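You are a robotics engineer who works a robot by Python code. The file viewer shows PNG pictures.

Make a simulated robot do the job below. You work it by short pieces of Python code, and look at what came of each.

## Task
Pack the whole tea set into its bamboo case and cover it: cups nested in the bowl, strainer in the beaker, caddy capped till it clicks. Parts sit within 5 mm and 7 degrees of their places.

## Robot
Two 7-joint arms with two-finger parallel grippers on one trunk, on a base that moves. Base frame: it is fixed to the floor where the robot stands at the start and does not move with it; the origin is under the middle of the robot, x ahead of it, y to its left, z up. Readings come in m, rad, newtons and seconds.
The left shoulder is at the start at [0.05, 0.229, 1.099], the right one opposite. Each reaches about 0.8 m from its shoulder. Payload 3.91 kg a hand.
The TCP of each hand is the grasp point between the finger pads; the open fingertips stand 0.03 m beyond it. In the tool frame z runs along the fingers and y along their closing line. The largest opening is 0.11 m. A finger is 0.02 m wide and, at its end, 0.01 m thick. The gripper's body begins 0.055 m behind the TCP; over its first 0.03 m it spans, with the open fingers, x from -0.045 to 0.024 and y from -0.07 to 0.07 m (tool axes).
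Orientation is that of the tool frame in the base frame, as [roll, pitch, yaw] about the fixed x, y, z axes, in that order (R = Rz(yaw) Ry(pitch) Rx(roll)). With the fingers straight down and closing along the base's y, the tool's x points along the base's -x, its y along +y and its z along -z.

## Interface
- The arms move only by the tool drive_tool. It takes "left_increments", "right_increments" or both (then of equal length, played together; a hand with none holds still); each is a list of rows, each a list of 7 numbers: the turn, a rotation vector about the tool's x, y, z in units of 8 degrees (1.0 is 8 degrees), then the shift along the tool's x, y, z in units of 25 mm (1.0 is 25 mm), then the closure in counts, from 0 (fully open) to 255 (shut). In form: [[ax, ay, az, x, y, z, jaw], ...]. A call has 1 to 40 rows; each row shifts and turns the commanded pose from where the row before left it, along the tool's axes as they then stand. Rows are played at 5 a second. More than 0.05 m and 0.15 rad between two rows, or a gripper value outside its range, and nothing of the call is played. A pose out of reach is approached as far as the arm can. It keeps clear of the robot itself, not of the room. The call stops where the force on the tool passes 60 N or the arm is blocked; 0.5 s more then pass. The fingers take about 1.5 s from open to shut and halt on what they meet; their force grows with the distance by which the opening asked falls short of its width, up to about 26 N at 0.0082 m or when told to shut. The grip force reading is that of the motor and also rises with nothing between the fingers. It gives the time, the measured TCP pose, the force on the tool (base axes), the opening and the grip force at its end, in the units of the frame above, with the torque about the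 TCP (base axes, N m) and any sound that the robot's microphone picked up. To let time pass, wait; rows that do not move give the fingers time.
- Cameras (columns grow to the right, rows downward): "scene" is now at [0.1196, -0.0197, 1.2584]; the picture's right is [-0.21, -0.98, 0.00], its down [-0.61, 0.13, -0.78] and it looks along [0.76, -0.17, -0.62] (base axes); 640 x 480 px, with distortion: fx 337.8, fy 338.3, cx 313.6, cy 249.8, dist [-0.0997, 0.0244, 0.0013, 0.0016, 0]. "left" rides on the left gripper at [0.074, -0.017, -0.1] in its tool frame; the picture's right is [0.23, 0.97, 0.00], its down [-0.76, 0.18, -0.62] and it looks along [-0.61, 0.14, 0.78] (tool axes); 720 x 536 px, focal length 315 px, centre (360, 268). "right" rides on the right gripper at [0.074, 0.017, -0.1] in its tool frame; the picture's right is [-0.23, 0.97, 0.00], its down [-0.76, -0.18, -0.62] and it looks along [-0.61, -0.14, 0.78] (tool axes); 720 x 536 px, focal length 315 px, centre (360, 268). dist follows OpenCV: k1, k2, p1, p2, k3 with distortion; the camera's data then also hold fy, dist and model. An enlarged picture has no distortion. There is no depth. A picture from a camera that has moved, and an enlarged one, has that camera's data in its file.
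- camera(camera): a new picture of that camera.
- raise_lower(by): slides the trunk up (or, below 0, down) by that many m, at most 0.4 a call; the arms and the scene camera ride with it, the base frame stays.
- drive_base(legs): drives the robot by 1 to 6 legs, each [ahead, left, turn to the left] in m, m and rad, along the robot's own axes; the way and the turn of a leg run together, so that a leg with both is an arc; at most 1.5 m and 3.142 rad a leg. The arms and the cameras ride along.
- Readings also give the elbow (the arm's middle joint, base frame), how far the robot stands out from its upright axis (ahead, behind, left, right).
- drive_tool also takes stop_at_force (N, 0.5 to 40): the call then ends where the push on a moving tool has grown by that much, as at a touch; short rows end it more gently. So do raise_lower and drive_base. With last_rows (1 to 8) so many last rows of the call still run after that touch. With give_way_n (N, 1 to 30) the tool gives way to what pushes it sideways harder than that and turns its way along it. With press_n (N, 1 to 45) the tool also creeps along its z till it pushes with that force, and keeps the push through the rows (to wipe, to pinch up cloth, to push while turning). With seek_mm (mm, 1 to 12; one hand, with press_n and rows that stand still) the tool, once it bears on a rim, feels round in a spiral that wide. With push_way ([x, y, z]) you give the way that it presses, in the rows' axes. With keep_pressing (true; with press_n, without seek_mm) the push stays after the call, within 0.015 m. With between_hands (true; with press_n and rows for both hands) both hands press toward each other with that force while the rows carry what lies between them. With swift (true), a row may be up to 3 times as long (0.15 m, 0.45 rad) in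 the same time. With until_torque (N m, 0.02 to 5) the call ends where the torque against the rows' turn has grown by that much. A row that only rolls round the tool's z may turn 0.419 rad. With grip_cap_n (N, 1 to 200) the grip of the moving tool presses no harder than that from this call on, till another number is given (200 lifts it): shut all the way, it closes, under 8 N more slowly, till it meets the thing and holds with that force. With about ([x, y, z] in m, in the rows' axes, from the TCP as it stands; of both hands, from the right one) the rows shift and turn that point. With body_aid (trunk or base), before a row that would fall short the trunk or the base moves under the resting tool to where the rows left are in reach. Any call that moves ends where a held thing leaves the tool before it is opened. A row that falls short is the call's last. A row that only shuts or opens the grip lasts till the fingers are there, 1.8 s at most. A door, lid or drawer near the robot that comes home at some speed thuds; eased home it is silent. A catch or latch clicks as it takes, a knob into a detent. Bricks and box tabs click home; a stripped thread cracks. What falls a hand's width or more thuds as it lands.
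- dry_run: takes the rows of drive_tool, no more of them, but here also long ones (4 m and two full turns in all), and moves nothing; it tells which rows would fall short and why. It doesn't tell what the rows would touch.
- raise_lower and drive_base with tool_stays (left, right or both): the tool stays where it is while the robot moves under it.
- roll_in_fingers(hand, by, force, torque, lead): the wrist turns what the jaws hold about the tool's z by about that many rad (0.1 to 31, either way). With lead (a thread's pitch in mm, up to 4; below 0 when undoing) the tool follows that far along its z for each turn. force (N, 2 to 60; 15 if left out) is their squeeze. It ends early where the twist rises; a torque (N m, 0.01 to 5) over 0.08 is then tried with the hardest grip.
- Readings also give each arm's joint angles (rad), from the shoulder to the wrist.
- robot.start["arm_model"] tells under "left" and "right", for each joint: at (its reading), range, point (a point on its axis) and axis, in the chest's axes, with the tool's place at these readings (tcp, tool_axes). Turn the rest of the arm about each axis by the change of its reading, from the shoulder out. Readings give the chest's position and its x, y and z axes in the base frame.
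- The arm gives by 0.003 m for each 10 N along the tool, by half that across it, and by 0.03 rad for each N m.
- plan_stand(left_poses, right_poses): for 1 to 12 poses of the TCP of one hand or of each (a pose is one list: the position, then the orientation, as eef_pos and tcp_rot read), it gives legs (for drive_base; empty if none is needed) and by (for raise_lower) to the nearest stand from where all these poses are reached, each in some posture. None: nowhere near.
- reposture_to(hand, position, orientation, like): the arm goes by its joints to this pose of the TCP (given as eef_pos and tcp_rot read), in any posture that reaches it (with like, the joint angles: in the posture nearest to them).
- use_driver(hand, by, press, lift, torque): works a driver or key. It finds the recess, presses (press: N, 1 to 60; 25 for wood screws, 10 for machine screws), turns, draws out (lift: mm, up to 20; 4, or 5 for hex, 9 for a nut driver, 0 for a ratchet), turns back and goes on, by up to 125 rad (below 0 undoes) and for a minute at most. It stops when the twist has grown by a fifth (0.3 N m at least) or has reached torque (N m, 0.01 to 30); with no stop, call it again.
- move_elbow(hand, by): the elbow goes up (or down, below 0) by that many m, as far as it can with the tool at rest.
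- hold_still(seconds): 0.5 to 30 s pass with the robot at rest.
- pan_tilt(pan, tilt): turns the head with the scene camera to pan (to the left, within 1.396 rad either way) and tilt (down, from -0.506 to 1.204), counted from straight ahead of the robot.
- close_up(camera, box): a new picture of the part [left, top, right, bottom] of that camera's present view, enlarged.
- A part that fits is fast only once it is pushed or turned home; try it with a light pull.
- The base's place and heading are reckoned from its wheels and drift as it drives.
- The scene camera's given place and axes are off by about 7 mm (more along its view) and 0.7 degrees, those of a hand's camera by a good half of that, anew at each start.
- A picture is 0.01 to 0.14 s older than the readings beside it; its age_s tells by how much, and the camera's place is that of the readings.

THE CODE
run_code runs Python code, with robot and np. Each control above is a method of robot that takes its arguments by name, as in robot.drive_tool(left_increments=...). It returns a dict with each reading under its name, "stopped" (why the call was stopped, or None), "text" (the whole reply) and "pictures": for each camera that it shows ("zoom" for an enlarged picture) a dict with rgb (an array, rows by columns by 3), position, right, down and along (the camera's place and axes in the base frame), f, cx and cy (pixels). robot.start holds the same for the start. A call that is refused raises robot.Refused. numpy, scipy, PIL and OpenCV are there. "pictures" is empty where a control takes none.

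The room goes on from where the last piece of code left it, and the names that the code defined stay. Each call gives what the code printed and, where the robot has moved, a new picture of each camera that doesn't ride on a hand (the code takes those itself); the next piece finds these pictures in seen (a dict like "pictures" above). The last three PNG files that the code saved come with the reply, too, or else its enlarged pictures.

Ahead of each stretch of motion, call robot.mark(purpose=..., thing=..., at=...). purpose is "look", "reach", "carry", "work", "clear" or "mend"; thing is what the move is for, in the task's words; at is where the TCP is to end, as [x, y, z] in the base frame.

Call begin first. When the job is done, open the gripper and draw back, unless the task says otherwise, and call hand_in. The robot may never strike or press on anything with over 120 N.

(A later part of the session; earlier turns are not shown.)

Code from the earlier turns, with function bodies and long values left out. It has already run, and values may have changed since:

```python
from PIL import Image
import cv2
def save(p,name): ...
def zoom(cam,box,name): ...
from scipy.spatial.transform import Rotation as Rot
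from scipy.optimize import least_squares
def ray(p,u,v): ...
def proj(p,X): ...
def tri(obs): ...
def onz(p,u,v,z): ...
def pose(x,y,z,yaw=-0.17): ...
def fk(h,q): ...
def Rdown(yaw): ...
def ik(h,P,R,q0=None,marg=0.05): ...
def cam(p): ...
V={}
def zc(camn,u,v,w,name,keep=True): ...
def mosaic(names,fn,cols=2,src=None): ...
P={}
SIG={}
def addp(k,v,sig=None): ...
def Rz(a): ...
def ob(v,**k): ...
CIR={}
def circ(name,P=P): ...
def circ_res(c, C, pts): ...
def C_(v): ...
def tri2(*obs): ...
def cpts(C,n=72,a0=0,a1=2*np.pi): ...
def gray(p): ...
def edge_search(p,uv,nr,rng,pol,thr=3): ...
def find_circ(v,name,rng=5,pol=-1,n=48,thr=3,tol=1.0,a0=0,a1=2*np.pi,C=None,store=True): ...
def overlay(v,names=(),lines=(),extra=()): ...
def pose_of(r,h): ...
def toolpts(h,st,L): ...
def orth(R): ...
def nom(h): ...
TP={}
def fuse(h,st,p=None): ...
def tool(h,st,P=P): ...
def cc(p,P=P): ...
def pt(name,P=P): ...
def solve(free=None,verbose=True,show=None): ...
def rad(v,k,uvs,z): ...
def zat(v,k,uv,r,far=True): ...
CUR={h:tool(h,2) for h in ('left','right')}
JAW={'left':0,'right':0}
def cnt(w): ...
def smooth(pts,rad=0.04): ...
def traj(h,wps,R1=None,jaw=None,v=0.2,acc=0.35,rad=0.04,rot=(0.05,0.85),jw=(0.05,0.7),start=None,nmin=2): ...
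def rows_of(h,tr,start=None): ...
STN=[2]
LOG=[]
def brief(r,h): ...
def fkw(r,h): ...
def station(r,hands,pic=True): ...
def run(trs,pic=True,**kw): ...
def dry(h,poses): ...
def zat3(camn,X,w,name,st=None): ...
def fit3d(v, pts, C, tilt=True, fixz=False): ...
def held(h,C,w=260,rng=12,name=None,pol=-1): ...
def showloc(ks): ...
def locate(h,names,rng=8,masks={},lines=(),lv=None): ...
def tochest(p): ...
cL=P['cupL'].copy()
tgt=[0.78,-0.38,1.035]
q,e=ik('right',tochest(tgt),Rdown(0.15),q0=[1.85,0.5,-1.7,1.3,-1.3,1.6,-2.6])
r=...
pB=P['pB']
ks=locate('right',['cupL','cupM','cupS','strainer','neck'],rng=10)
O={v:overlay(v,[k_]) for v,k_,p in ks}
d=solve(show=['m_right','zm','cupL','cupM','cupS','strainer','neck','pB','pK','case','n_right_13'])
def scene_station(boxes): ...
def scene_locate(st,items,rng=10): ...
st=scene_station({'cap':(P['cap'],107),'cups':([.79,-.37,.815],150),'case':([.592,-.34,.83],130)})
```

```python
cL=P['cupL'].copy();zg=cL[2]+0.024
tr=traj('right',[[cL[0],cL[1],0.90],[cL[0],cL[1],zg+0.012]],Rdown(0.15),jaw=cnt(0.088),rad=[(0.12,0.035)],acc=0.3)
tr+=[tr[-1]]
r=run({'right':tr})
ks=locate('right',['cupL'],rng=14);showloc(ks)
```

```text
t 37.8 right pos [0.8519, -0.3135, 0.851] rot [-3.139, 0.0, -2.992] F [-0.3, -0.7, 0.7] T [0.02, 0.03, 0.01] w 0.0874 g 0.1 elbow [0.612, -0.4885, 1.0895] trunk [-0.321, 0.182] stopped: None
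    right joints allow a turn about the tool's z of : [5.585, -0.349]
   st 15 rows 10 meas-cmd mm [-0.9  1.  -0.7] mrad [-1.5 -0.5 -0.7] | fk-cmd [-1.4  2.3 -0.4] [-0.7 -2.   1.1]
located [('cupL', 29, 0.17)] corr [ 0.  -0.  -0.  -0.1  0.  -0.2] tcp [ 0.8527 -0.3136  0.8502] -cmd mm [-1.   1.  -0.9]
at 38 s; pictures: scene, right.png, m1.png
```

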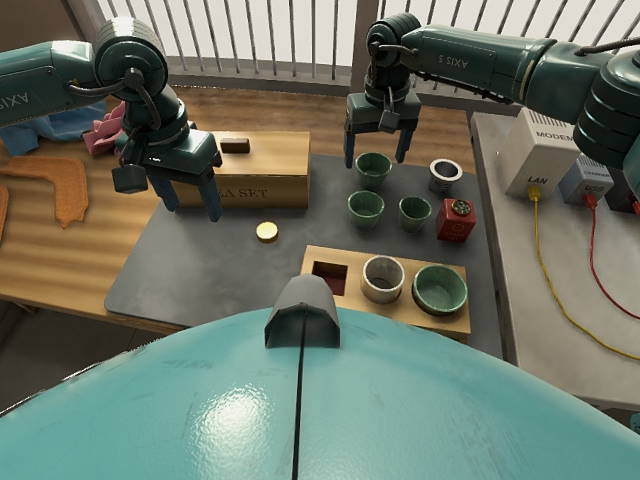

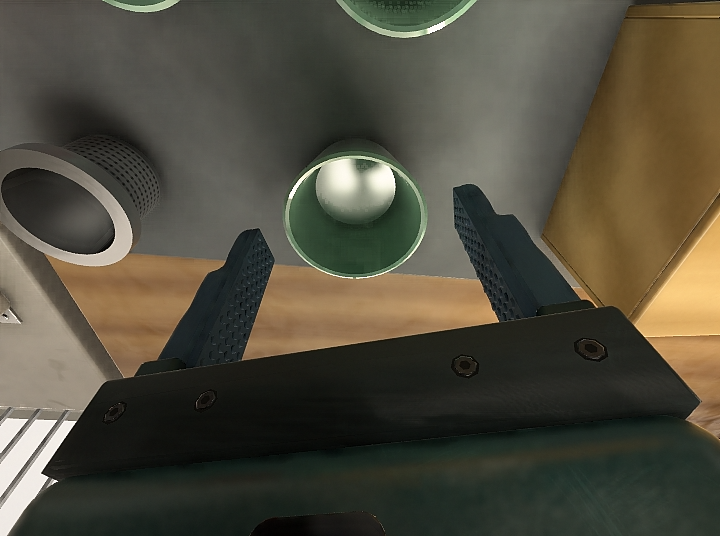

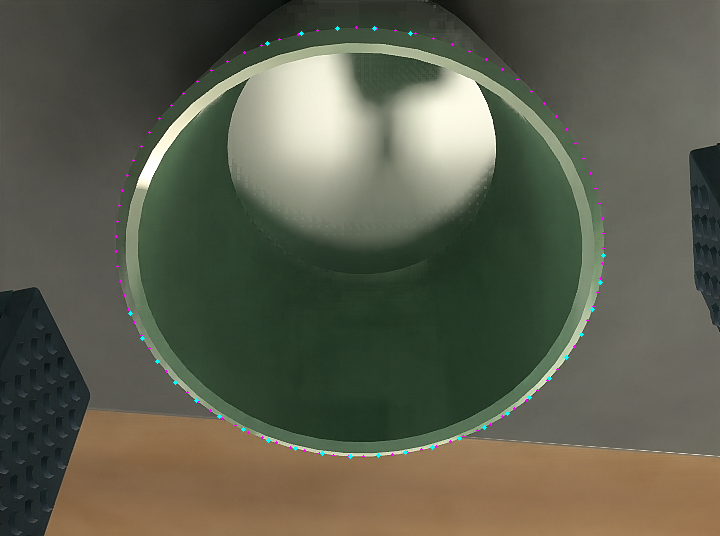

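```python
CUR['right']=(tool('right',15)[0],CUR['right'][1])
tr=traj('right',[[cL[0],cL[1],zg-0.0003]],v=0.06,acc=0.15);tr+=[(tr[-1][0],tr[-1][1],255.)]
r=run({'right':tr},grip_cap_n=14,pic=False)
off,x=held('right',P['cupL'],w=230)
```

```text
t 40.0 right pos [0.855, -0.3149, 0.8394] rot [-3.141, 0.0, -2.992] F [0.3, -0.2, -0.1] T [-0.02, 0.0, 0.03] w 0.0682 g 12.5 elbow [0.6106, -0.4871, 1.0823] trunk [-0.321, 0.182] stopped: None
    right joints allow a turn about the tool's z of : [5.585, -0.349]
   st 16 rows 4 meas-cmd mm [ 0.8 -0.6  0.7] mrad [-0.1 -0.5 -0.2] | fk-cmd [-0.8  1.1  0.4] [-0.2  0.6  0.5]
held: n 53 level fit [ 0.8542 -0.3152  0.8148] 0.31 | free [ 0.8541 -0.3152  0.815 ] tilt deg [-0.1  0.2] 0.23 | in tool mm [ 0.4  0.  24.5]
at 40 s; pictures: scene, held.png
```

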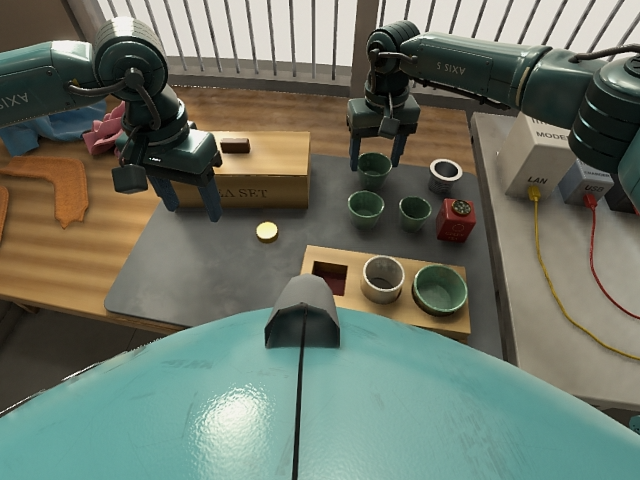

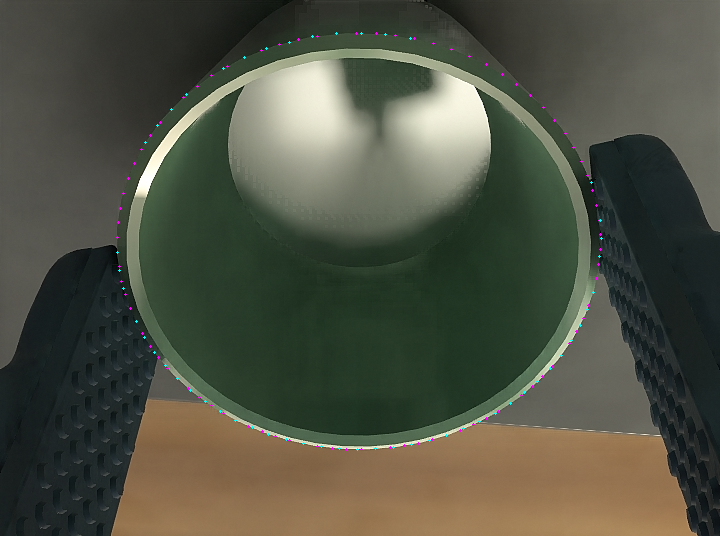

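```python
def carry(h,thing,rim,off,yaw,ztop,stop,**kw):
    R1=Rdown(yaw);goal=np.array(rim)-R1@off
    robot.mark(purpose='carry',thing=thing,at=goal.tolist())
    p0=CUR[h][0]
    tr=traj(h,[[p0[0],p0[1],ztop],[goal[0],goal[1],ztop],goal+[0,0,stop]],R1,rad=kw.pop('rad',[(0.035,0.05),(0.05,0.025)]),v=0.16,acc=0.25,rot=(0.2,0.8))
    tr+=[tr[-1]]
    tx=robot.dry_run(**{h+'_increments':rows_of(h,tr)})['text'];print(tx);assert 'every row' in tx
    return run({h:tr},**kw),goal
rimL=P['bowlP'][:3]+[0,0,0.007]
r,goal=carry('right','large cup',rimL,off,0.6,0.93,0.02)
ks=locate('right',['beakerP'],rng=14);showloc(ks)
t,R=tool('right',STN[0]);off,x=held('right',[*(t+R@off),P['cupL'][3]],w=230);print('err mm',(x[:3]-rimL)*1e3)
```

```text
every row is in reach
t 43.6 right pos [0.5877, -0.3806, 0.8764] rot [3.138, -0.004, -2.545] F [0.3, 0.9, -0.1] T [0.03, -0.01, 0.0] w 0.0682 g 12.0 elbow [0.5085, -0.6696, 1.1147] trunk [-0.321, 0.182] stopped: None
    right joints allow a turn about the tool's z of : [5.411, -0.524]
   st 17 rows 17 meas-cmd mm [1.6 0.1 0.7] mrad [ 0.5  4.2 -3.5] | fk-cmd [0.  0.7 0.3] [ 1.8  4.3 -4.6]
located [('beakerP', 27, 0.31)] corr [ 0.1 -0.   0.1 -0.6 -0.4 -0.1] tcp [ 0.5872 -0.381   0.8757] -cmd mm [ 1.1 -0.4  0.6]
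held: n 58 level fit [ 0.5869 -0.3812  0.8508] 0.43 | free [ 0.5868 -0.3812  0.851 ] tilt deg [-0.   0.4] 0.27 | in tool mm [ 0.3 -0.  24.6]
err mm [ 1.0315 -0.3732 20.5432]
at 44 s; pictures: scene, right.png, m1.png, held.png
```

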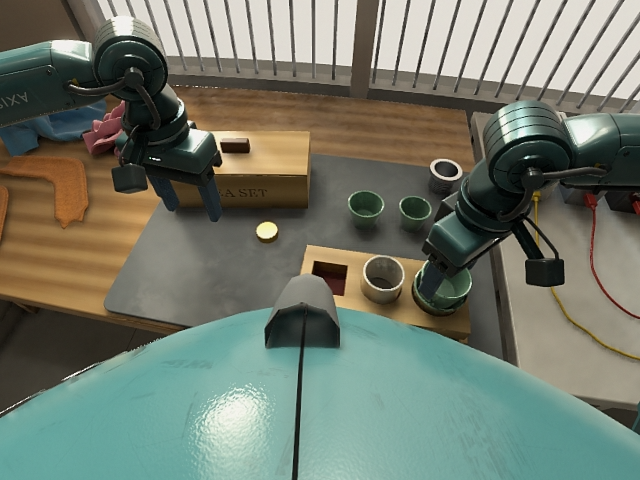

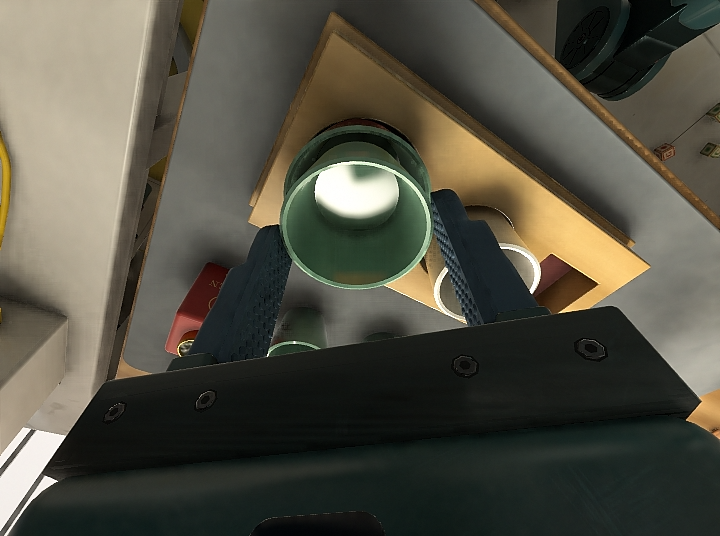

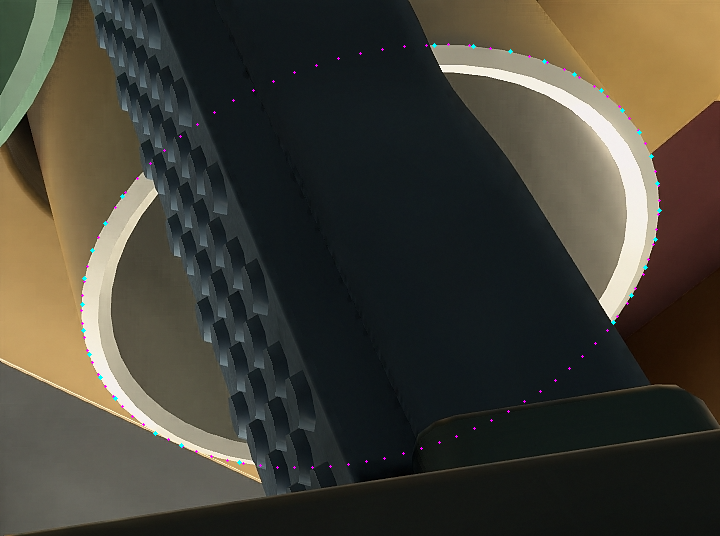

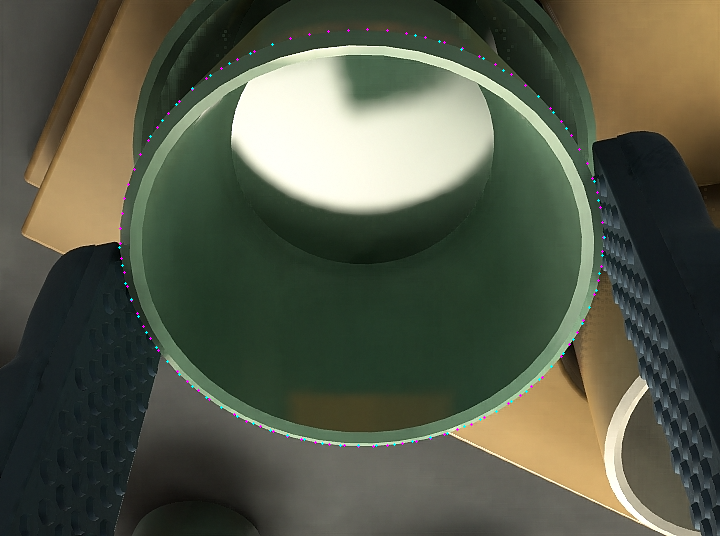

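```python
def lower(h,e,over=0.002,force=3,first=0.008,**kw):
    c=CUR[h][0];q=c-[e[0],e[1],0]
    tr=traj(h,[q-[0,0,first],q-[0,0,e[2]+over]],v=0.025,acc=0.12,rad=0.003)
    return run({h:tr},stop_at_force=force,**kw)
r=lower('right',x[:3]-rimL,pic=False);print(goal)
t,R=tool('right',STN[0]);off,x=held('right',[*(t+R@off),P['cupL'][3]],w=230);print('err mm',(x[:3]-rimL)*1e3)
```

```text
t 45.5 right pos [0.5865, -0.3806, 0.8558] rot [3.14, -0.004, -2.545] F [0.4, -0.1, 0.0] T [-0.02, -0.03, -0.01] w 0.0682 g 12.6 elbow [0.5088, -0.6636, 1.106] trunk [-0.321, 0.182] stopped: stopped in row 6 (right hand): the force on the tool changed by as much as was asked; the commanded pose now lies on the row's line, as far along as the tool got
    right joints allow a turn about the tool's z of : [5.411, -0.524]
    stopped in row 6 (right hand) : the force on the tool changed by as much as was asked; the commanded pose now lies on the row's line, as far along as the tool got
   st 18 rows 6 meas-cmd mm [ 1.1 -0.4  3.2] mrad [-1.2  4.5 -2.9] | fk-cmd [0.6 0.3 3.8] [ 0.8  3.6 -4.7]
[ 0.5861 -0.3806  0.855 ]
held: n 68 level fit [ 0.5859 -0.3809  0.8309] 0.43 | free [ 0.5858 -0.3809  0.8312] tilt deg [-0.1  0.4] 0.28 | in tool mm [ 0.4 -0.  24.6]
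err mm [ 0.0132 -0.0437  0.6681]
at 45 s; pictures: scene, held.png
```

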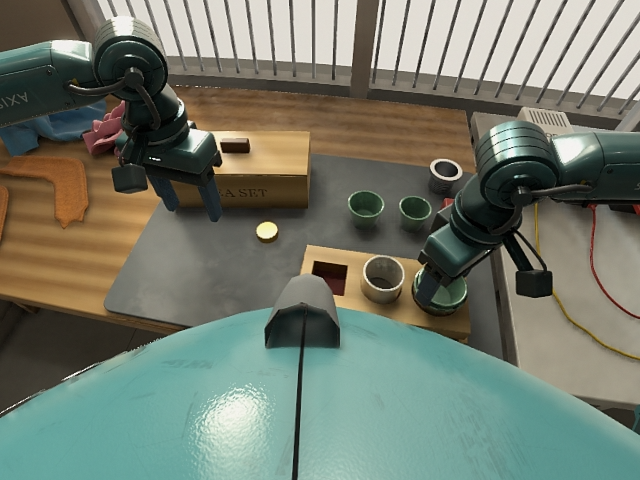

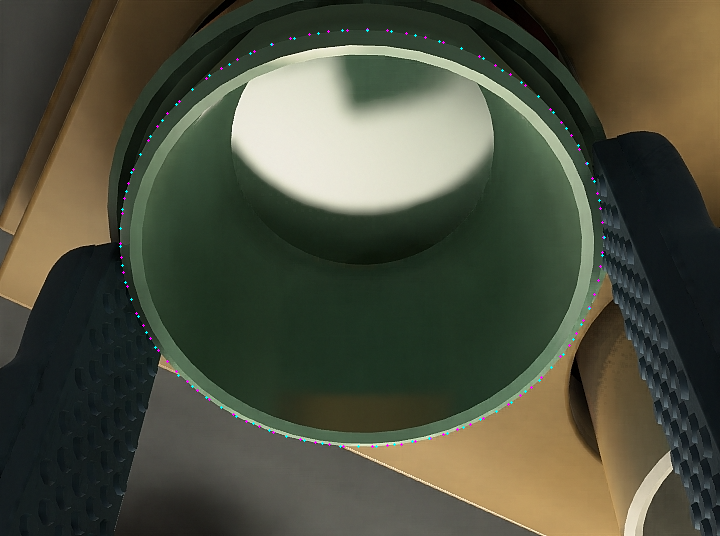

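```python
def release_reach(h,old,wopen,thing,tgt,yaw,w,ztop,stop,**kw):
    p0,R0_=CUR[h]
    robot.mark(purpose='clear',thing=old,at=p0.tolist())
    run({h:[(p0,R0_,cnt(wopen))]},pic=False)
    robot.mark(purpose='reach',thing=thing,at=[float(a) for a in tgt])
    tr=traj(h,[[p0[0],p0[1],ztop],[tgt[0],tgt[1],ztop],np.array(tgt)+[0,0,stop]],Rdown(yaw),jaw=cnt(w),rad=kw.pop('rad',[(0.028,0.05),(0.06,0.035)]),rot=(0.2,0.85),jw=(0.25,0.7),acc=0.3)
    tr+=[tr[-1]]
    tx=robot.dry_run(**{h+'_increments':rows_of(h,tr)})['text'];print(tx);assert 'every row' in tx
    return run({h:tr},**kw)
def grip(h,tgt,cap=14,R1=None):
    CUR[h]=(tool(h,STN[0])[0],CUR[h][1])
    tr=traj(h,[tgt],R1,v=0.06,acc=0.15);tr+=[(tr[-1][0],tr[-1][1],255.)]
    return run({h:tr},grip_cap_n=cap,pic=False)
tg_=P['cupM'][:3]+[0,0,0.0236]
r=release_reach('right','large cup',0.08,'middle cup',tg_,0.35,0.08,0.905,0.012)
ks=locate('right',['cupM'],rng=14)
assert len(ks)==1 and np.linalg.norm(tool('right',STN[0])[0]-CUR['right'][0])<0.004
r=grip('right',tg_)
off,x=held('right',P['cupM'],w=220)
```

```text
t 46.0 right pos [0.5865, -0.3806, 0.8558] rot [3.14, -0.004, -2.545] F [0.7, 0.0, -0.3] T [0.01, 0.0, -0.01] w 0.0801 g 0.1 elbow [0.5088, -0.6636, 1.106] trunk [-0.321, 0.182] stopped: None
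    left_mean force : [-0.25, -0.03, -0.14]
    right_mean force : [0.26, 0.12, -0.22]
    right joints allow a turn about the tool's z of : [5.411, -0.524]
   st 19 rows 1 meas-cmd mm [ 0. -0.  0.] mrad [-0.  -0.1  0. ] | fk-cmd [-0.5  0.7  0.6] [ 2.  -0.9 -1.8]
every row is in reach
t 48.5 right pos [0.7525, -0.2906, 0.852] rot [3.14, 0.009, -2.788] F [-0.6, 0.6, -0.7] T [0.01, 0.02, 0.02] w 0.0801 g 0.0 elbow [0.5999, -0.5401, 1.0998] trunk [-0.321, 0.182] stopped: None
    right joints allow a turn about the tool's z of : [5.411, -0.524]
   st 20 rows 11 meas-cmd mm [ 1.1 -0.   1.1] mrad [ 4.4 -7.   3.2] | fk-cmd [0.2 1.2 1.6] [ 4.  -7.9  4.1]
located [('cupM', 34, 0.15)] corr [ 0.1 -0.  -0.  -0.4  0.3 -0.4] tcp [ 0.7527 -0.2897  0.8516] -cmd mm [0.7 0.2 0.7]
t 50.8 right pos [0.7515, -0.2907, 0.8383] rot [-3.137, 0.007, -2.786] F [-0.6, 0.4, -0.1] T [0.06, 0.03, -0.02] w 0.0607 g 12.8 elbow [0.5965, -0.5397, 1.0949] trunk [-0.321, 0.182] stopped: None
    right joints allow a turn about the tool's z of : [5.411, -0.524]
   st 21 rows 4 meas-cmd mm [-0.5 -0.7 -0.8] mrad [-1.1 -8.3  5.4] | fk-cmd [-1.9  0.6 -0.9] [ 0.5 -5.2  3.2]
held: n 50 level fit [ 0.7522 -0.2906  0.8155] 0.52 | free [ 0.7522 -0.2905  0.8155] tilt deg [-0.4 -0. ] 0.47 | in tool mm [-0.6 -0.  22.7]
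at 51 s; pictures: scene, right.png, held.png
```

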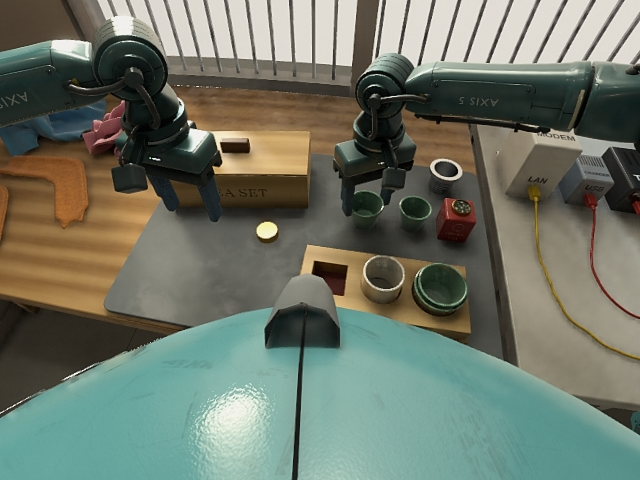

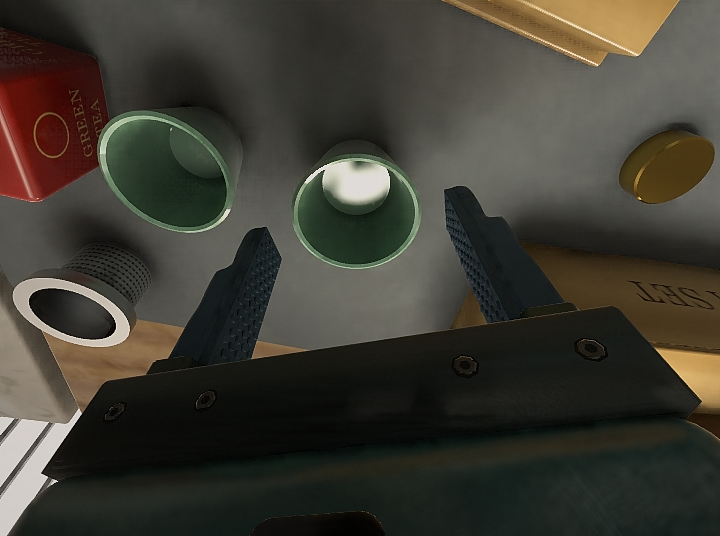

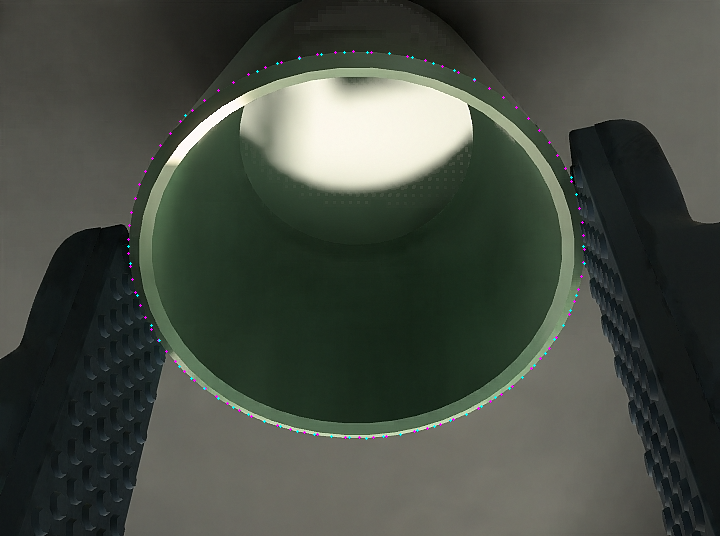

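```python
CUR['right']=(CUR['right'][0],Rot.from_rotvec([0.0012,-0.0045,0.0029]).as_matrix()@CUR['right'][1])
def run(trs,pic=True,**kw):
    N=max(len(t) for t in trs.values());a={}
    for h,t in trs.items(): a[h+'_increments']=rows_of(h,t+[t[-1]]*(N-len(t)))
    r=robot.drive_tool(**a,**kw);LOG.append(r);st=station(r,list(trs),pic)
    for h,t in trs.items():
        brief(r,h);m,M=TP[(h,st)];q,Q,j=t[-1]
        print('   st',st,'rows',N,'meas-cmd mm',((m-q)*1e3).round(1),'mrad',(Rot.from_matrix(M@Q.T).as_rotvec()*1e3).round(1))
        JAW[h]=j
        if r['stopped'] is None and not any(k in kw for k in ('press_n','give_way_n')): CUR[h]=(q,Q)
        else: CUR[h]=(m,Q if Rot.from_matrix(M@Q.T).magnitude()<0.015 else M)
    return r
def seat(st,nm,C,view='case'):
    v='s%d%s'%(st,view);o=find_circ(v,'_',5,-1,n=72,C=C,store=False);x,e=fit3d(v,o[2],C);x2,e2=fit3d(v,o[2],C,tilt=False,fixz=True);print(nm,o[1],x[:3],np.degrees(x[3:]).round(1),round(e,2),'| fixed z',x2[:3],round(e2,2));addp(nm,[*x2[:3],C[3]])
st=scene_station({'cap':(P['cap'],107),'cups':([.79,-.41,.815],120),'case':([.592,-.34,.83],135)})
scene_locate(st,[('cap','cap'),('cups','cupS'),('cups','strainer'),('case','beakerP')])
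seat(st,'cupLP',[*rimL,P['cupL'][3]])
Image.fromarray(overlay('s%dcase'%st,['cupLP','beakerP'],lines=[('case.FR','case.NR'),('case.FR','case.FL')])).save('m2.png')
assert np.linalg.norm(P['cupLP'][:3]-rimL)<0.003
rimM=P['cupLP'][:3]+[0,0,0.007]
r,goal=carry('right','middle cup',rimM,off,0.6,0.935,0.02,pic=False)
ks=locate('right',['beakerP'],rng=14);showloc(ks)
t,R=tool('right',STN[0]);off,x=held('right',[*(t+R@off),P['cupM'][3]],w=260);print('err mm',(x[:3]-rimM)*1e3)
```

```text
scene located [('cap', 48, 0.1), ('cupS', 47, 0.19), ('strainer', 48, 0.1), ('beakerP', 47, 0.17)] [ 0.5  0.1  0.   0.1 -0.  -0.3]
cupLP 53 [ 0.5859 -0.381   0.8316] [-0.  0.] 0.14 | fixed z [ 0.5865 -0.3814  0.8305] 0.31
every row is in reach
t 53.8 right pos [0.5853, -0.3819, 0.8799] rot [-3.138, 0.0, -2.543] F [0.9, 0.3, -1.0] T [-0.02, -0.02, -0.03] w 0.0607 g 12.6 elbow [0.5078, -0.6644, 1.1137] trunk [-0.321, 0.182] stopped: None
    right joints allow a turn about the tool's z of : [5.411, -0.524]
   st 23 rows 14 meas-cmd mm [-1.2 -0.3 -0.5] mrad [-2.8 -1.3 -1.8]
located [('beakerP', 25, 0.13)] corr [ 0.1  0.   0.  -0.1  0.2  0.6] tcp [ 0.5848 -0.3818  0.8802] -cmd mm [-1.3 -0.1  0.1]
held: n 59 level fit [ 0.5854 -0.3816  0.8572] 0.58 | free [ 0.5853 -0.3816  0.8575] tilt deg [-0.5  0.2] 0.5 | in tool mm [-0.6 -0.  22.7]
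err mm [-1.2401 -0.1752 20.0333]
at 54 s; pictures: scene, m2.png, m1.png, held.png
```

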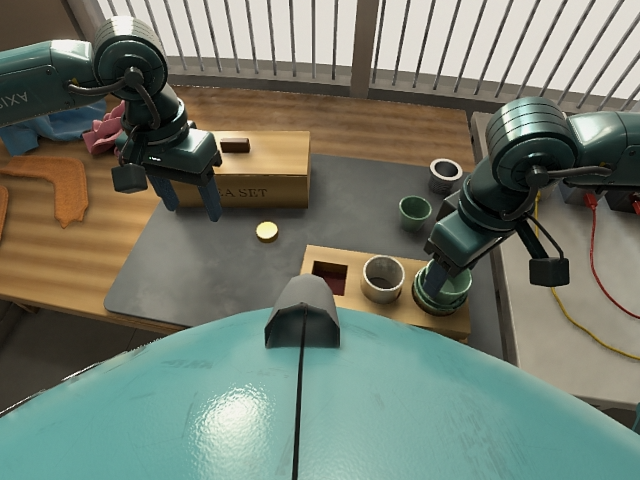

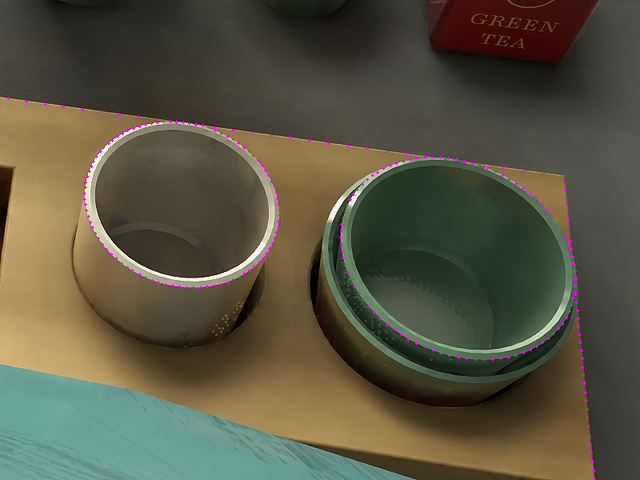

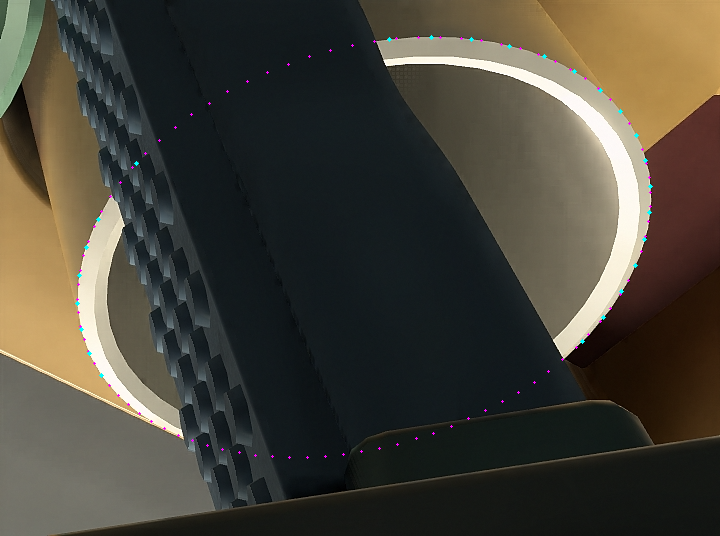

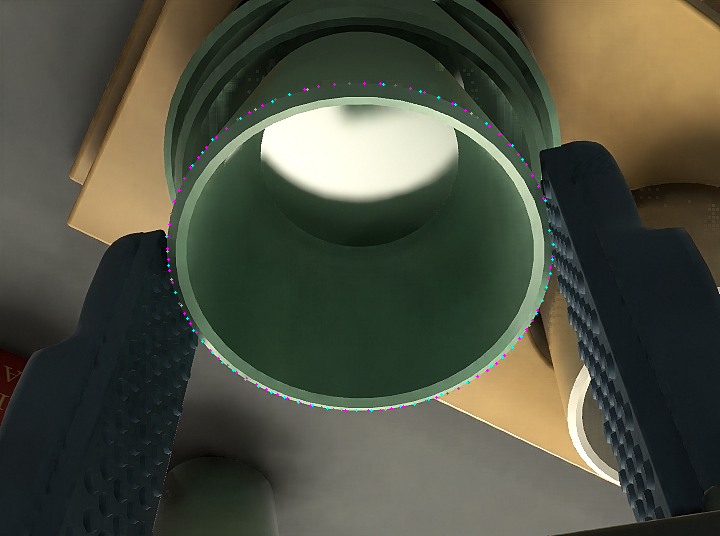

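```python
P['cupLP'][:3]=[0.5859,-0.381,0.8316];rimM=P['cupLP'][:3]+[0,0,0.008]
r=lower('right',x[:3]-rimM,pic=False)
t,R=tool('right',STN[0]);off,x=held('right',[*(t+R@off),P['cupM'][3]],w=260);e=x[:3]-rimM;print('err mm',e*1e3)
assert np.abs(e).max()<0.002
tg_=P['cupS'][:3]+[0,0,0.0236]
r=release_reach('right','middle cup',0.072,'small cup',tg_,0.65,0.068,0.905,0.026)
ks=locate('right',['cupS'],rng=14)
```

```text
t 55.6 right pos [0.5865, -0.3814, 0.8636] rot [-3.14, 0.0, -2.543] F [0.7, -1.3, 1.6] T [0.02, 0.01, 0.04] w 0.0607 g 13.0 elbow [0.5091, -0.6657, 1.1081] trunk [-0.321, 0.182] stopped: stopped in row 6 (right hand): the force on the tool changed by as much as was asked; the commanded pose now lies on the row's line, as far along as the tool got
    right joints allow a turn about the tool's z of : [5.411, -0.524]
    stopped in row 6 (right hand) : the force on the tool changed by as much as was asked; the commanded pose now lies on the row's line, as far along as the tool got
   st 24 rows 6 meas-cmd mm [0.7 0.4 2.8] mrad [-1.7 -0.3 -1.2]
held: n 65 level fit [ 0.5881 -0.3805  0.84  ] 0.54 | free [ 0.5879 -0.3805  0.8404] tilt deg [-0.5  0.3] 0.42 | in tool mm [-0.6 -0.  22.6]
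err mm [1.9777 0.4856 0.7965]
t 56.2 right pos [0.5864, -0.3815, 0.8635] rot [-3.14, 0.0, -2.543] F [-0.2, -0.2, -0.2] T [-0.01, -0.02, 0.0] w 0.0717 g 0.0 elbow [0.5091, -0.6657, 1.1081] trunk [-0.321, 0.182] stopped: None
    left_mean force : [0.05, 0.17, -0.01]
    right_mean force : [0.17, -0.11, 0.42]
    right joints allow a turn about the tool's z of : [5.411, -0.524]
   st 25 rows 1 meas-cmd mm [-0.1 -0.1 -0.1] mrad [-1.6 -0.2 -1.2]
every row is in reach
t 58.4 right pos [0.7413, -0.3753, 0.8672] rot [-3.141, -0.001, -2.492] F [0.2, 0.1, 0.1] T [-0.01, -0.05, 0.02] w 0.0689 g 0.1 elbow [0.5599, -0.6121, 1.1064] trunk [-0.321, 0.182] stopped: None
    right joints allow a turn about the tool's z of : [5.76, -0.175]
   st 26 rows 10 meas-cmd mm [-1.8 -1.7  1.7] mrad [-0.5  1.2 -0.7]
located [('cupS', 26, 0.11)] corr [ 0.  -0.   0.   0.3  0.4  0.1] tcp [ 0.7412 -0.375   0.8667] -cmd mm [-1.5 -1.3  1.8]
at 58 s; pictures: scene, held.png, right.png
```

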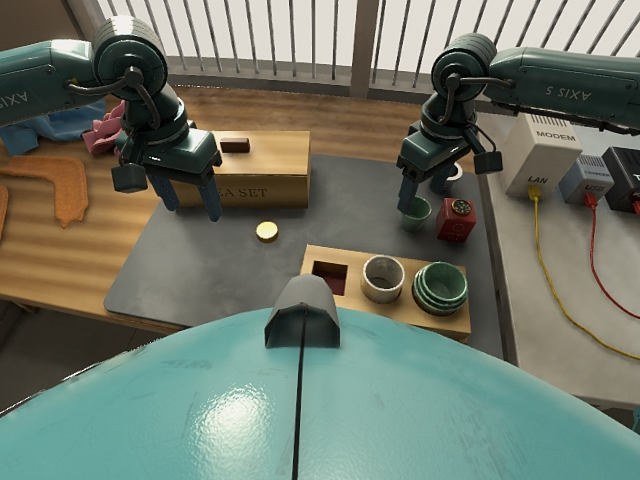

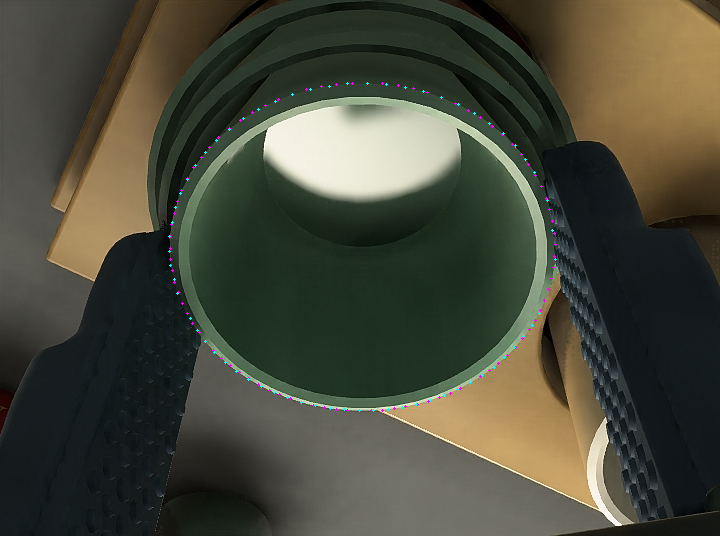

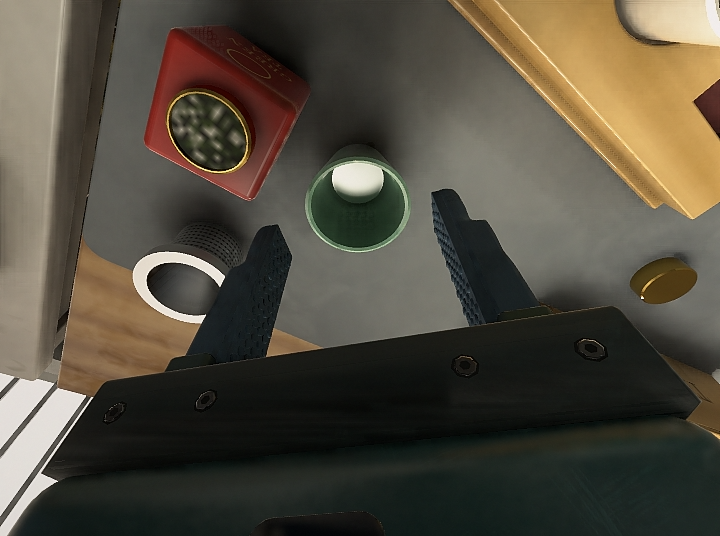

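```python
stS=STN[0]
zat3('right',[.728,-.444,.815],270,'r26caddy');zat3('right',P['neck'],140,'r26neck');zat3('right',[*P['strainer'][:2],.80],170,'r26strainer')
mosaic(['r26caddy','r26neck','r26strainer'],'m1.png')
r=grip('right',tg_)
off,x=held('right',P['cupS'],w=210)
st=scene_station({'cap':(P['cap'],107),'case':([.592,-.34,.83],135)})
scene_locate(st,[('cap','cap'),('case','beakerP')])
seat(st,'cupMP',[*rimM,P['cupM'][3]])
Image.fromarray(overlay('s%dcase'%st,['cupMP','beakerP'],lines=[('case.FR','case.NR'),('case.FR','case.FL')])).save('m2.png')
```

```text
t 60.4 right pos [0.744, -0.3743, 0.8375] rot [-3.141, -0.002, -2.492] F [-0.5, 0.8, -0.1] T [-0.03, -0.02, 0.01] w 0.0537 g 9.8 elbow [0.5667, -0.6035, 1.0934] trunk [-0.321, 0.182] stopped: None
    right joints allow a turn about the tool's z of : [5.76, -0.175]
   st 27 rows 6 meas-cmd mm [ 1.3  0.5 -1.3] mrad [-1.   2.  -0.5]
held: n 30 level fit [ 0.7415 -0.3739  0.8184] 0.65 | free [ 0.7416 -0.3739  0.8182] tilt deg [-0.3 -0.2] 0.62 | in tool mm [ 2.3  0.9 19.4]
scene located [('cap', 48, 0.1), ('beakerP', 47, 0.11)] [ 0.   0.1 -0.1 -0.1  0.2 -0.2]
cupMP 64 [ 0.5859 -0.381   0.8404] [-0.1  0.1] 0.14 | fixed z [ 0.5864 -0.3813  0.8396] 0.22
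at 60 s; pictures: scene, m1.png, held.png, m2.png
```

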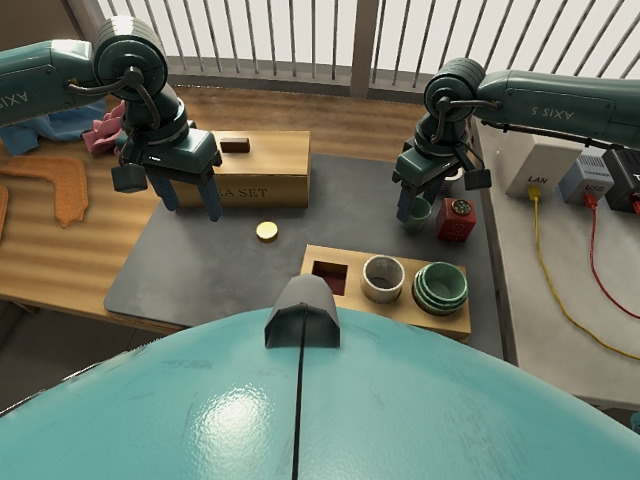

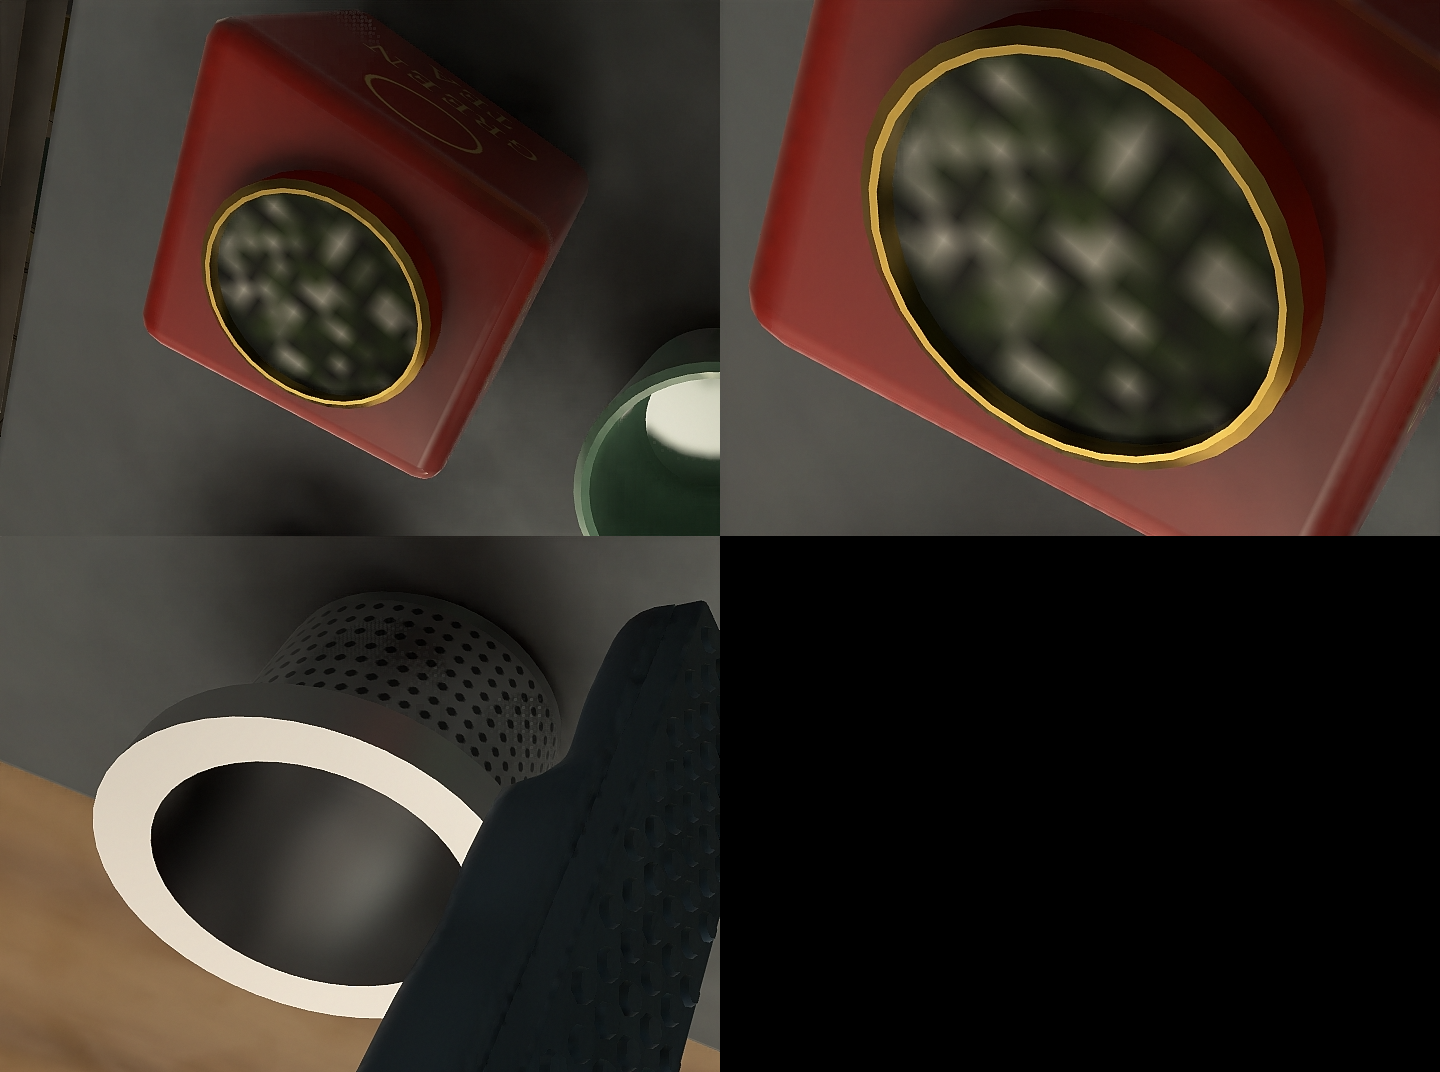

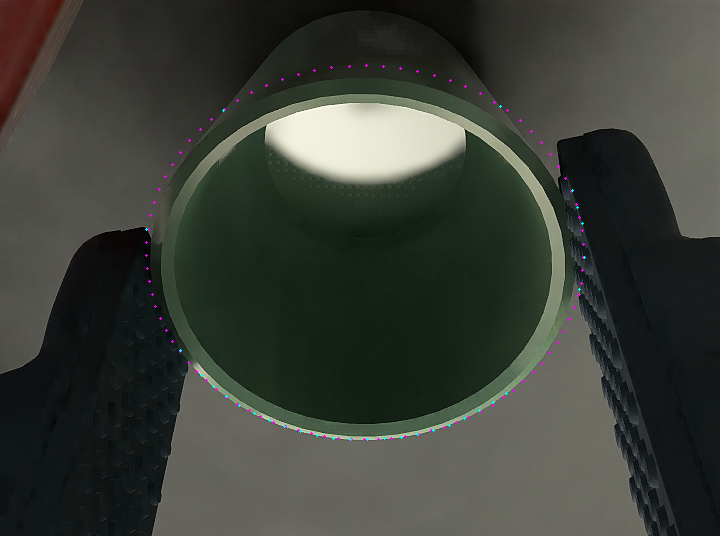

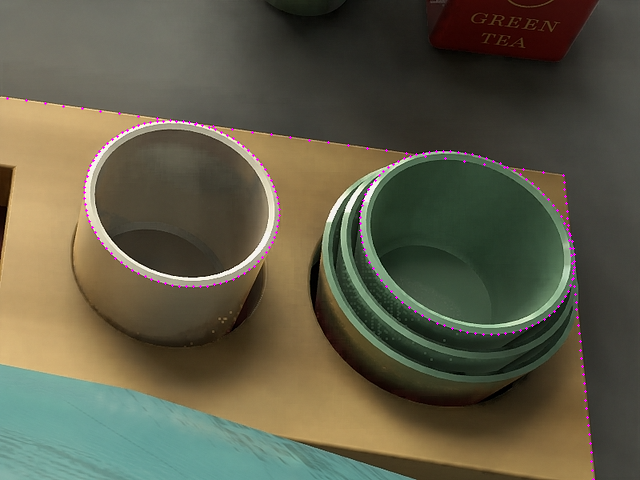

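```python
def held(h,C,w=260,rng=8,name=None,pol=-1,st=None,thr=1.2):
    st=st or max(s for (hh,s) in TP if hh==h)
    name=name or '%s%dheld'%(h[0],st);zat3(h,C,w,name,st=st);C=np.array(C,float)
    o=find_circ(name,'_',rng,pol,n=72,tol=2.0,C=C,store=False,thr=thr);x,e=fit3d(name,o[2],C,tilt=False)
    o=find_circ(name,'_',4,pol,n=72,tol=2.0,C=[*x[:3],C[3]],store=False,thr=thr);x0,e0=fit3d(name,o[2],C,tilt=False);x,e=fit3d(name,o[2],C)
    t,R=tool(h,st);print('held: n',o[1],'level fit',x0[:3],round(e0,2),'| free',x[:3],'tilt deg',np.degrees(x[3:]).round(1),round(e,2),'| in tool mm',(R.T@(x[:3]-t)*1e3).round(1))
    im=overlay(name,extra=[[*x0[:3],C[3]]])
    for u in o[2]: cv2.circle(im,tuple(np.round(u).astype(int).tolist()),1,(0,255,255),-1)
    Image.fromarray(im).save('held.png')
    return R.T@(x[:3]-t),x
off,x=held('right',P['cupS'],w=210,rng=6)
assert abs(off[1])<0.0004
P['cupMP'][:3]=[0.5859,-0.381,0.8404];rimS=P['cupMP'][:3]+[0,0,0.0085]
r,goal=carry('right','small cup',rimS,off,0.65,0.94,0.02,pic=False)
ks=locate('right',['beakerP'],rng=14)
t,R=tool('right',STN[0]);off,x=held('right',[*(t+R@off),P['cupS'][3]],w=260,rng=5);print('err mm',(x[:3]-rimS)*1e3)
```

```text
held: n 29 level fit [ 0.7415 -0.3739  0.8182] 0.52 | free [ 0.7416 -0.3738  0.8178] tilt deg [-0.1 -0.6] 0.5 | in tool mm [ 2.2  0.9 19.8]
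Traceback (most recent call last):
  File "code44", line 13, in <module>
    assert abs(off[1])<0.0004
           ^^^^^^^^^^^^^^^^^^
AssertionError
at 60 s; pictures: held.png
```

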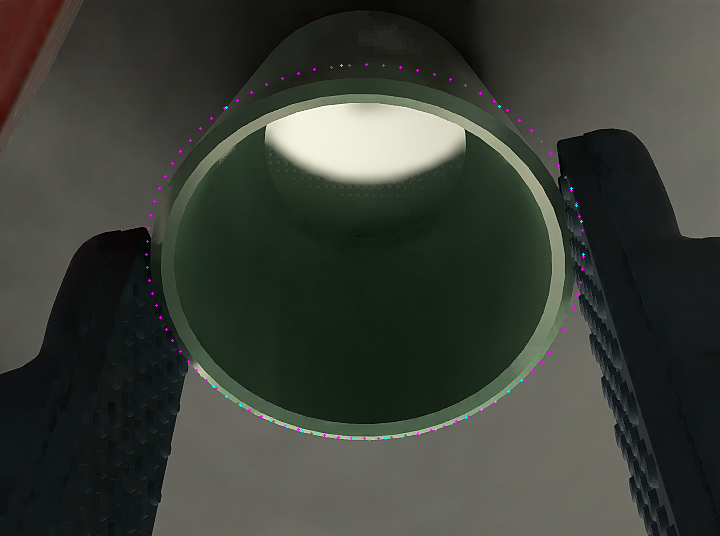

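```python
x,e=fit3d('r27held',np.array([(365,78),(152,265),(577,260),(360,440)],float),P['cupS'],tilt=False);print(x,e)
off,x=held('right',[*x[:3],P['cupS'][3]],w=210,rng=4)
assert abs(off[1])<0.0004
P['cupMP'][:3]=[0.5859,-0.381,0.8404];rimS=P['cupMP'][:3]+[0,0,0.0085]
r,goal=carry('right','small cup',rimS,off,0.65,0.94,0.02,pic=False)
ks=locate('right',['beakerP'],rng=14)
t,R=tool('right',STN[0]);off,x=held('right',[*(t+R@off),P['cupS'][3]],w=260,rng=5);print('err mm',(x[:3]-rimS)*1e3)
```

```text
[ 0.744  -0.3729  0.8155 -0.      0.    ] 0.017836707961119448
held: n 54 level fit [ 0.744  -0.3731  0.8155] 0.59 | free [ 0.7439 -0.3732  0.8156] tilt deg [0.2 0.2] 0.58 | in tool mm [-0.  0. 22.]
every row is in reach
t 63.1 right pos [0.5844, -0.3819, 0.8888] rot [-3.141, -0.002, -2.492] F [-0.6, 0.4, 0.3] T [0.03, -0.01, 0.01] w 0.0533 g 12.7 elbow [0.5044, -0.6699, 1.1202] trunk [-0.321, 0.182] stopped: None
    right joints allow a turn about the tool's z of : [5.411, -0.524]
   st 29 rows 13 meas-cmd mm [-0.8 -0.7 -2.3] mrad [-2.6  2.  -0.7]
located [('beakerP', 27, 0.23)] corr [ 0.2 -0.1  0.  -0.1 -0.2  0.8] tcp [ 0.585  -0.3819  0.8895] -cmd mm [-0.9 -0.9 -1.4]
held: n 55 level fit [ 0.585  -0.382   0.8674] 0.45 | free [ 0.5849 -0.382   0.8676] tilt deg [0.1 0.3] 0.41 | in tool mm [ 0.1  0.  21.9]
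err mm [-0.9649 -1.0318 18.6722]
at 63 s; pictures: scene, held.png
```

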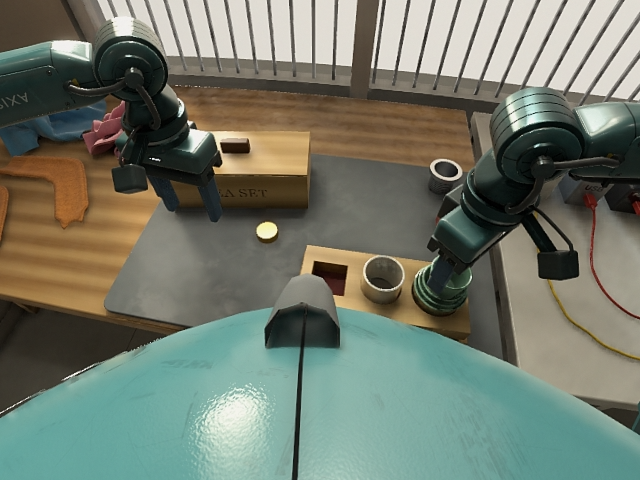

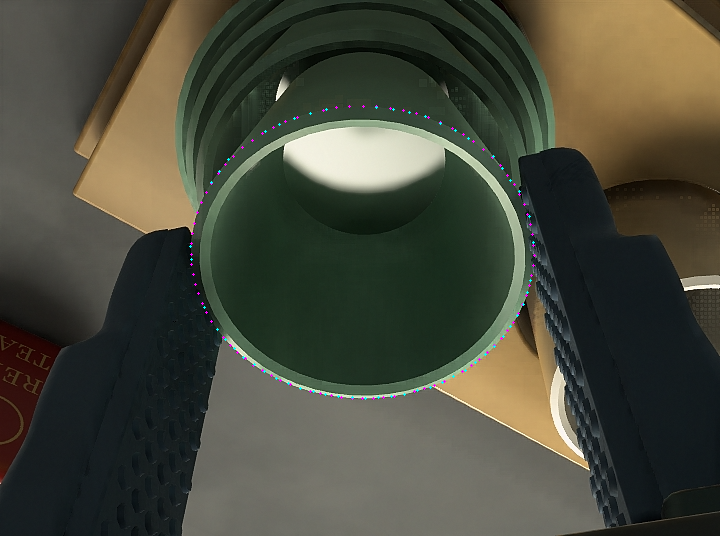

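```python
print('flange bottom',zat('r26strainer','strainer',(310,150),.030,False),P['strainer'][2],'foot r',rad('r26strainer','strainer',[(400,55),(480,80)],0.77))
e=x[:3]-rimS;e[:2]*=0.7
r=lower('right',e,pic=False)
ks=locate('right',['beakerP'],rng=14)
t,R=tool('right',STN[0]);off,x=held('right',[*(t+R@off),P['cupS'][3]],w=260,rng=5);e=x[:3]-rimS;print('err mm',e*1e3)
assert np.abs(e).max()<0.0025
tg_=P['strainer'][:3]+[0,0,0.0235]
r=release_reach('right','small cup',0.066,'strainer',tg_,0.0,0.078,0.912,0.014,rad=[(0.025,0.05),(0.05,0.035)])
ks=locate('right',['strainer'],rng=14);showloc(ks)
```

```text
flange bottom 0.8095 0.8171685257617433 foot r [0.0216 0.0213]
t 65.0 right pos [0.5864, -0.3801, 0.871] rot [-3.141, -0.001, -2.492] F [-0.3, 0.3, 0.2] T [-0.01, 0.01, 0.01] w 0.0533 g 12.8 elbow [0.5102, -0.6676, 1.1098] trunk [-0.321, 0.182] stopped: stopped in row 6 (right hand): the force on the tool changed by as much as was asked; the commanded pose now lies on the row's line, as far along as the tool got
    right joints allow a turn about the tool's z of : [5.411, -0.524]
    stopped in row 6 (right hand) : the force on the tool changed by as much as was asked; the commanded pose now lies on the row's line, as far along as the tool got
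   st 30 rows 6 meas-cmd mm [-0.2  0.4  0.4] mrad [-2.1  1.5 -0.7]
located [('beakerP', 26, 0.24)] corr [ 0.2  0.   0.  -0.2 -0.2  0.6] tcp [ 0.5862 -0.3801  0.8713] -cmd mm [-0.2 -0.2  0.6]
held: n 62 level fit [ 0.5862 -0.3801  0.8492] 0.42 | free [ 0.5861 -0.3802  0.8493] tilt deg [0.2 0.3] 0.36 | in tool mm [ 0. -0. 22.]
err mm [0.2487 0.8191 0.4354]
t 65.5 right pos [0.5864, -0.3801, 0.871] rot [-3.141, -0.003, -2.494] F [0.7, -0.4, -0.1] T [0.0, 0.02, -0.03] w 0.0662 g 0.1 elbow [0.5102, -0.6676, 1.1098] trunk [-0.321, 0.182] stopped: None
    left_mean force : [-0.27, 0.02, 0.0]
    right_mean force : [0.1, 0.24, -0.05]
    right joints allow a turn about the tool's z of : [5.411, -0.524]
   st 31 rows 1 meas-cmd mm [-0.  -0.1 -0. ] mrad [-2.7  2.3 -1.7]
every row is in reach
t 68.5 right pos [0.8392, -0.4513, 0.8554] rot [3.14, 0.002, 3.137] F [-0.2, -0.6, 0.0] T [-0.03, 0.04, 0.03] w 0.0777 g 0.1 elbow [0.5745, -0.5847, 1.0917] trunk [-0.321, 0.182] stopped: None
    right joints allow a turn about the tool's z of : [5.585, -0.349]
   st 32 rows 14 meas-cmd mm [ 1.5 -1.6  0.3] mrad [ 1.3 -2.6 -5.1]
located [('strainer', 48, 0.24)] corr [ 0.1 -0.1  0.  -1.4  0.2  0.2] tcp [ 0.8378 -0.4506  0.8552] -cmd mm [ 0.2 -1.4  0.5]
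at 69 s; pictures: scene, held.png, right.png, m1.png
```

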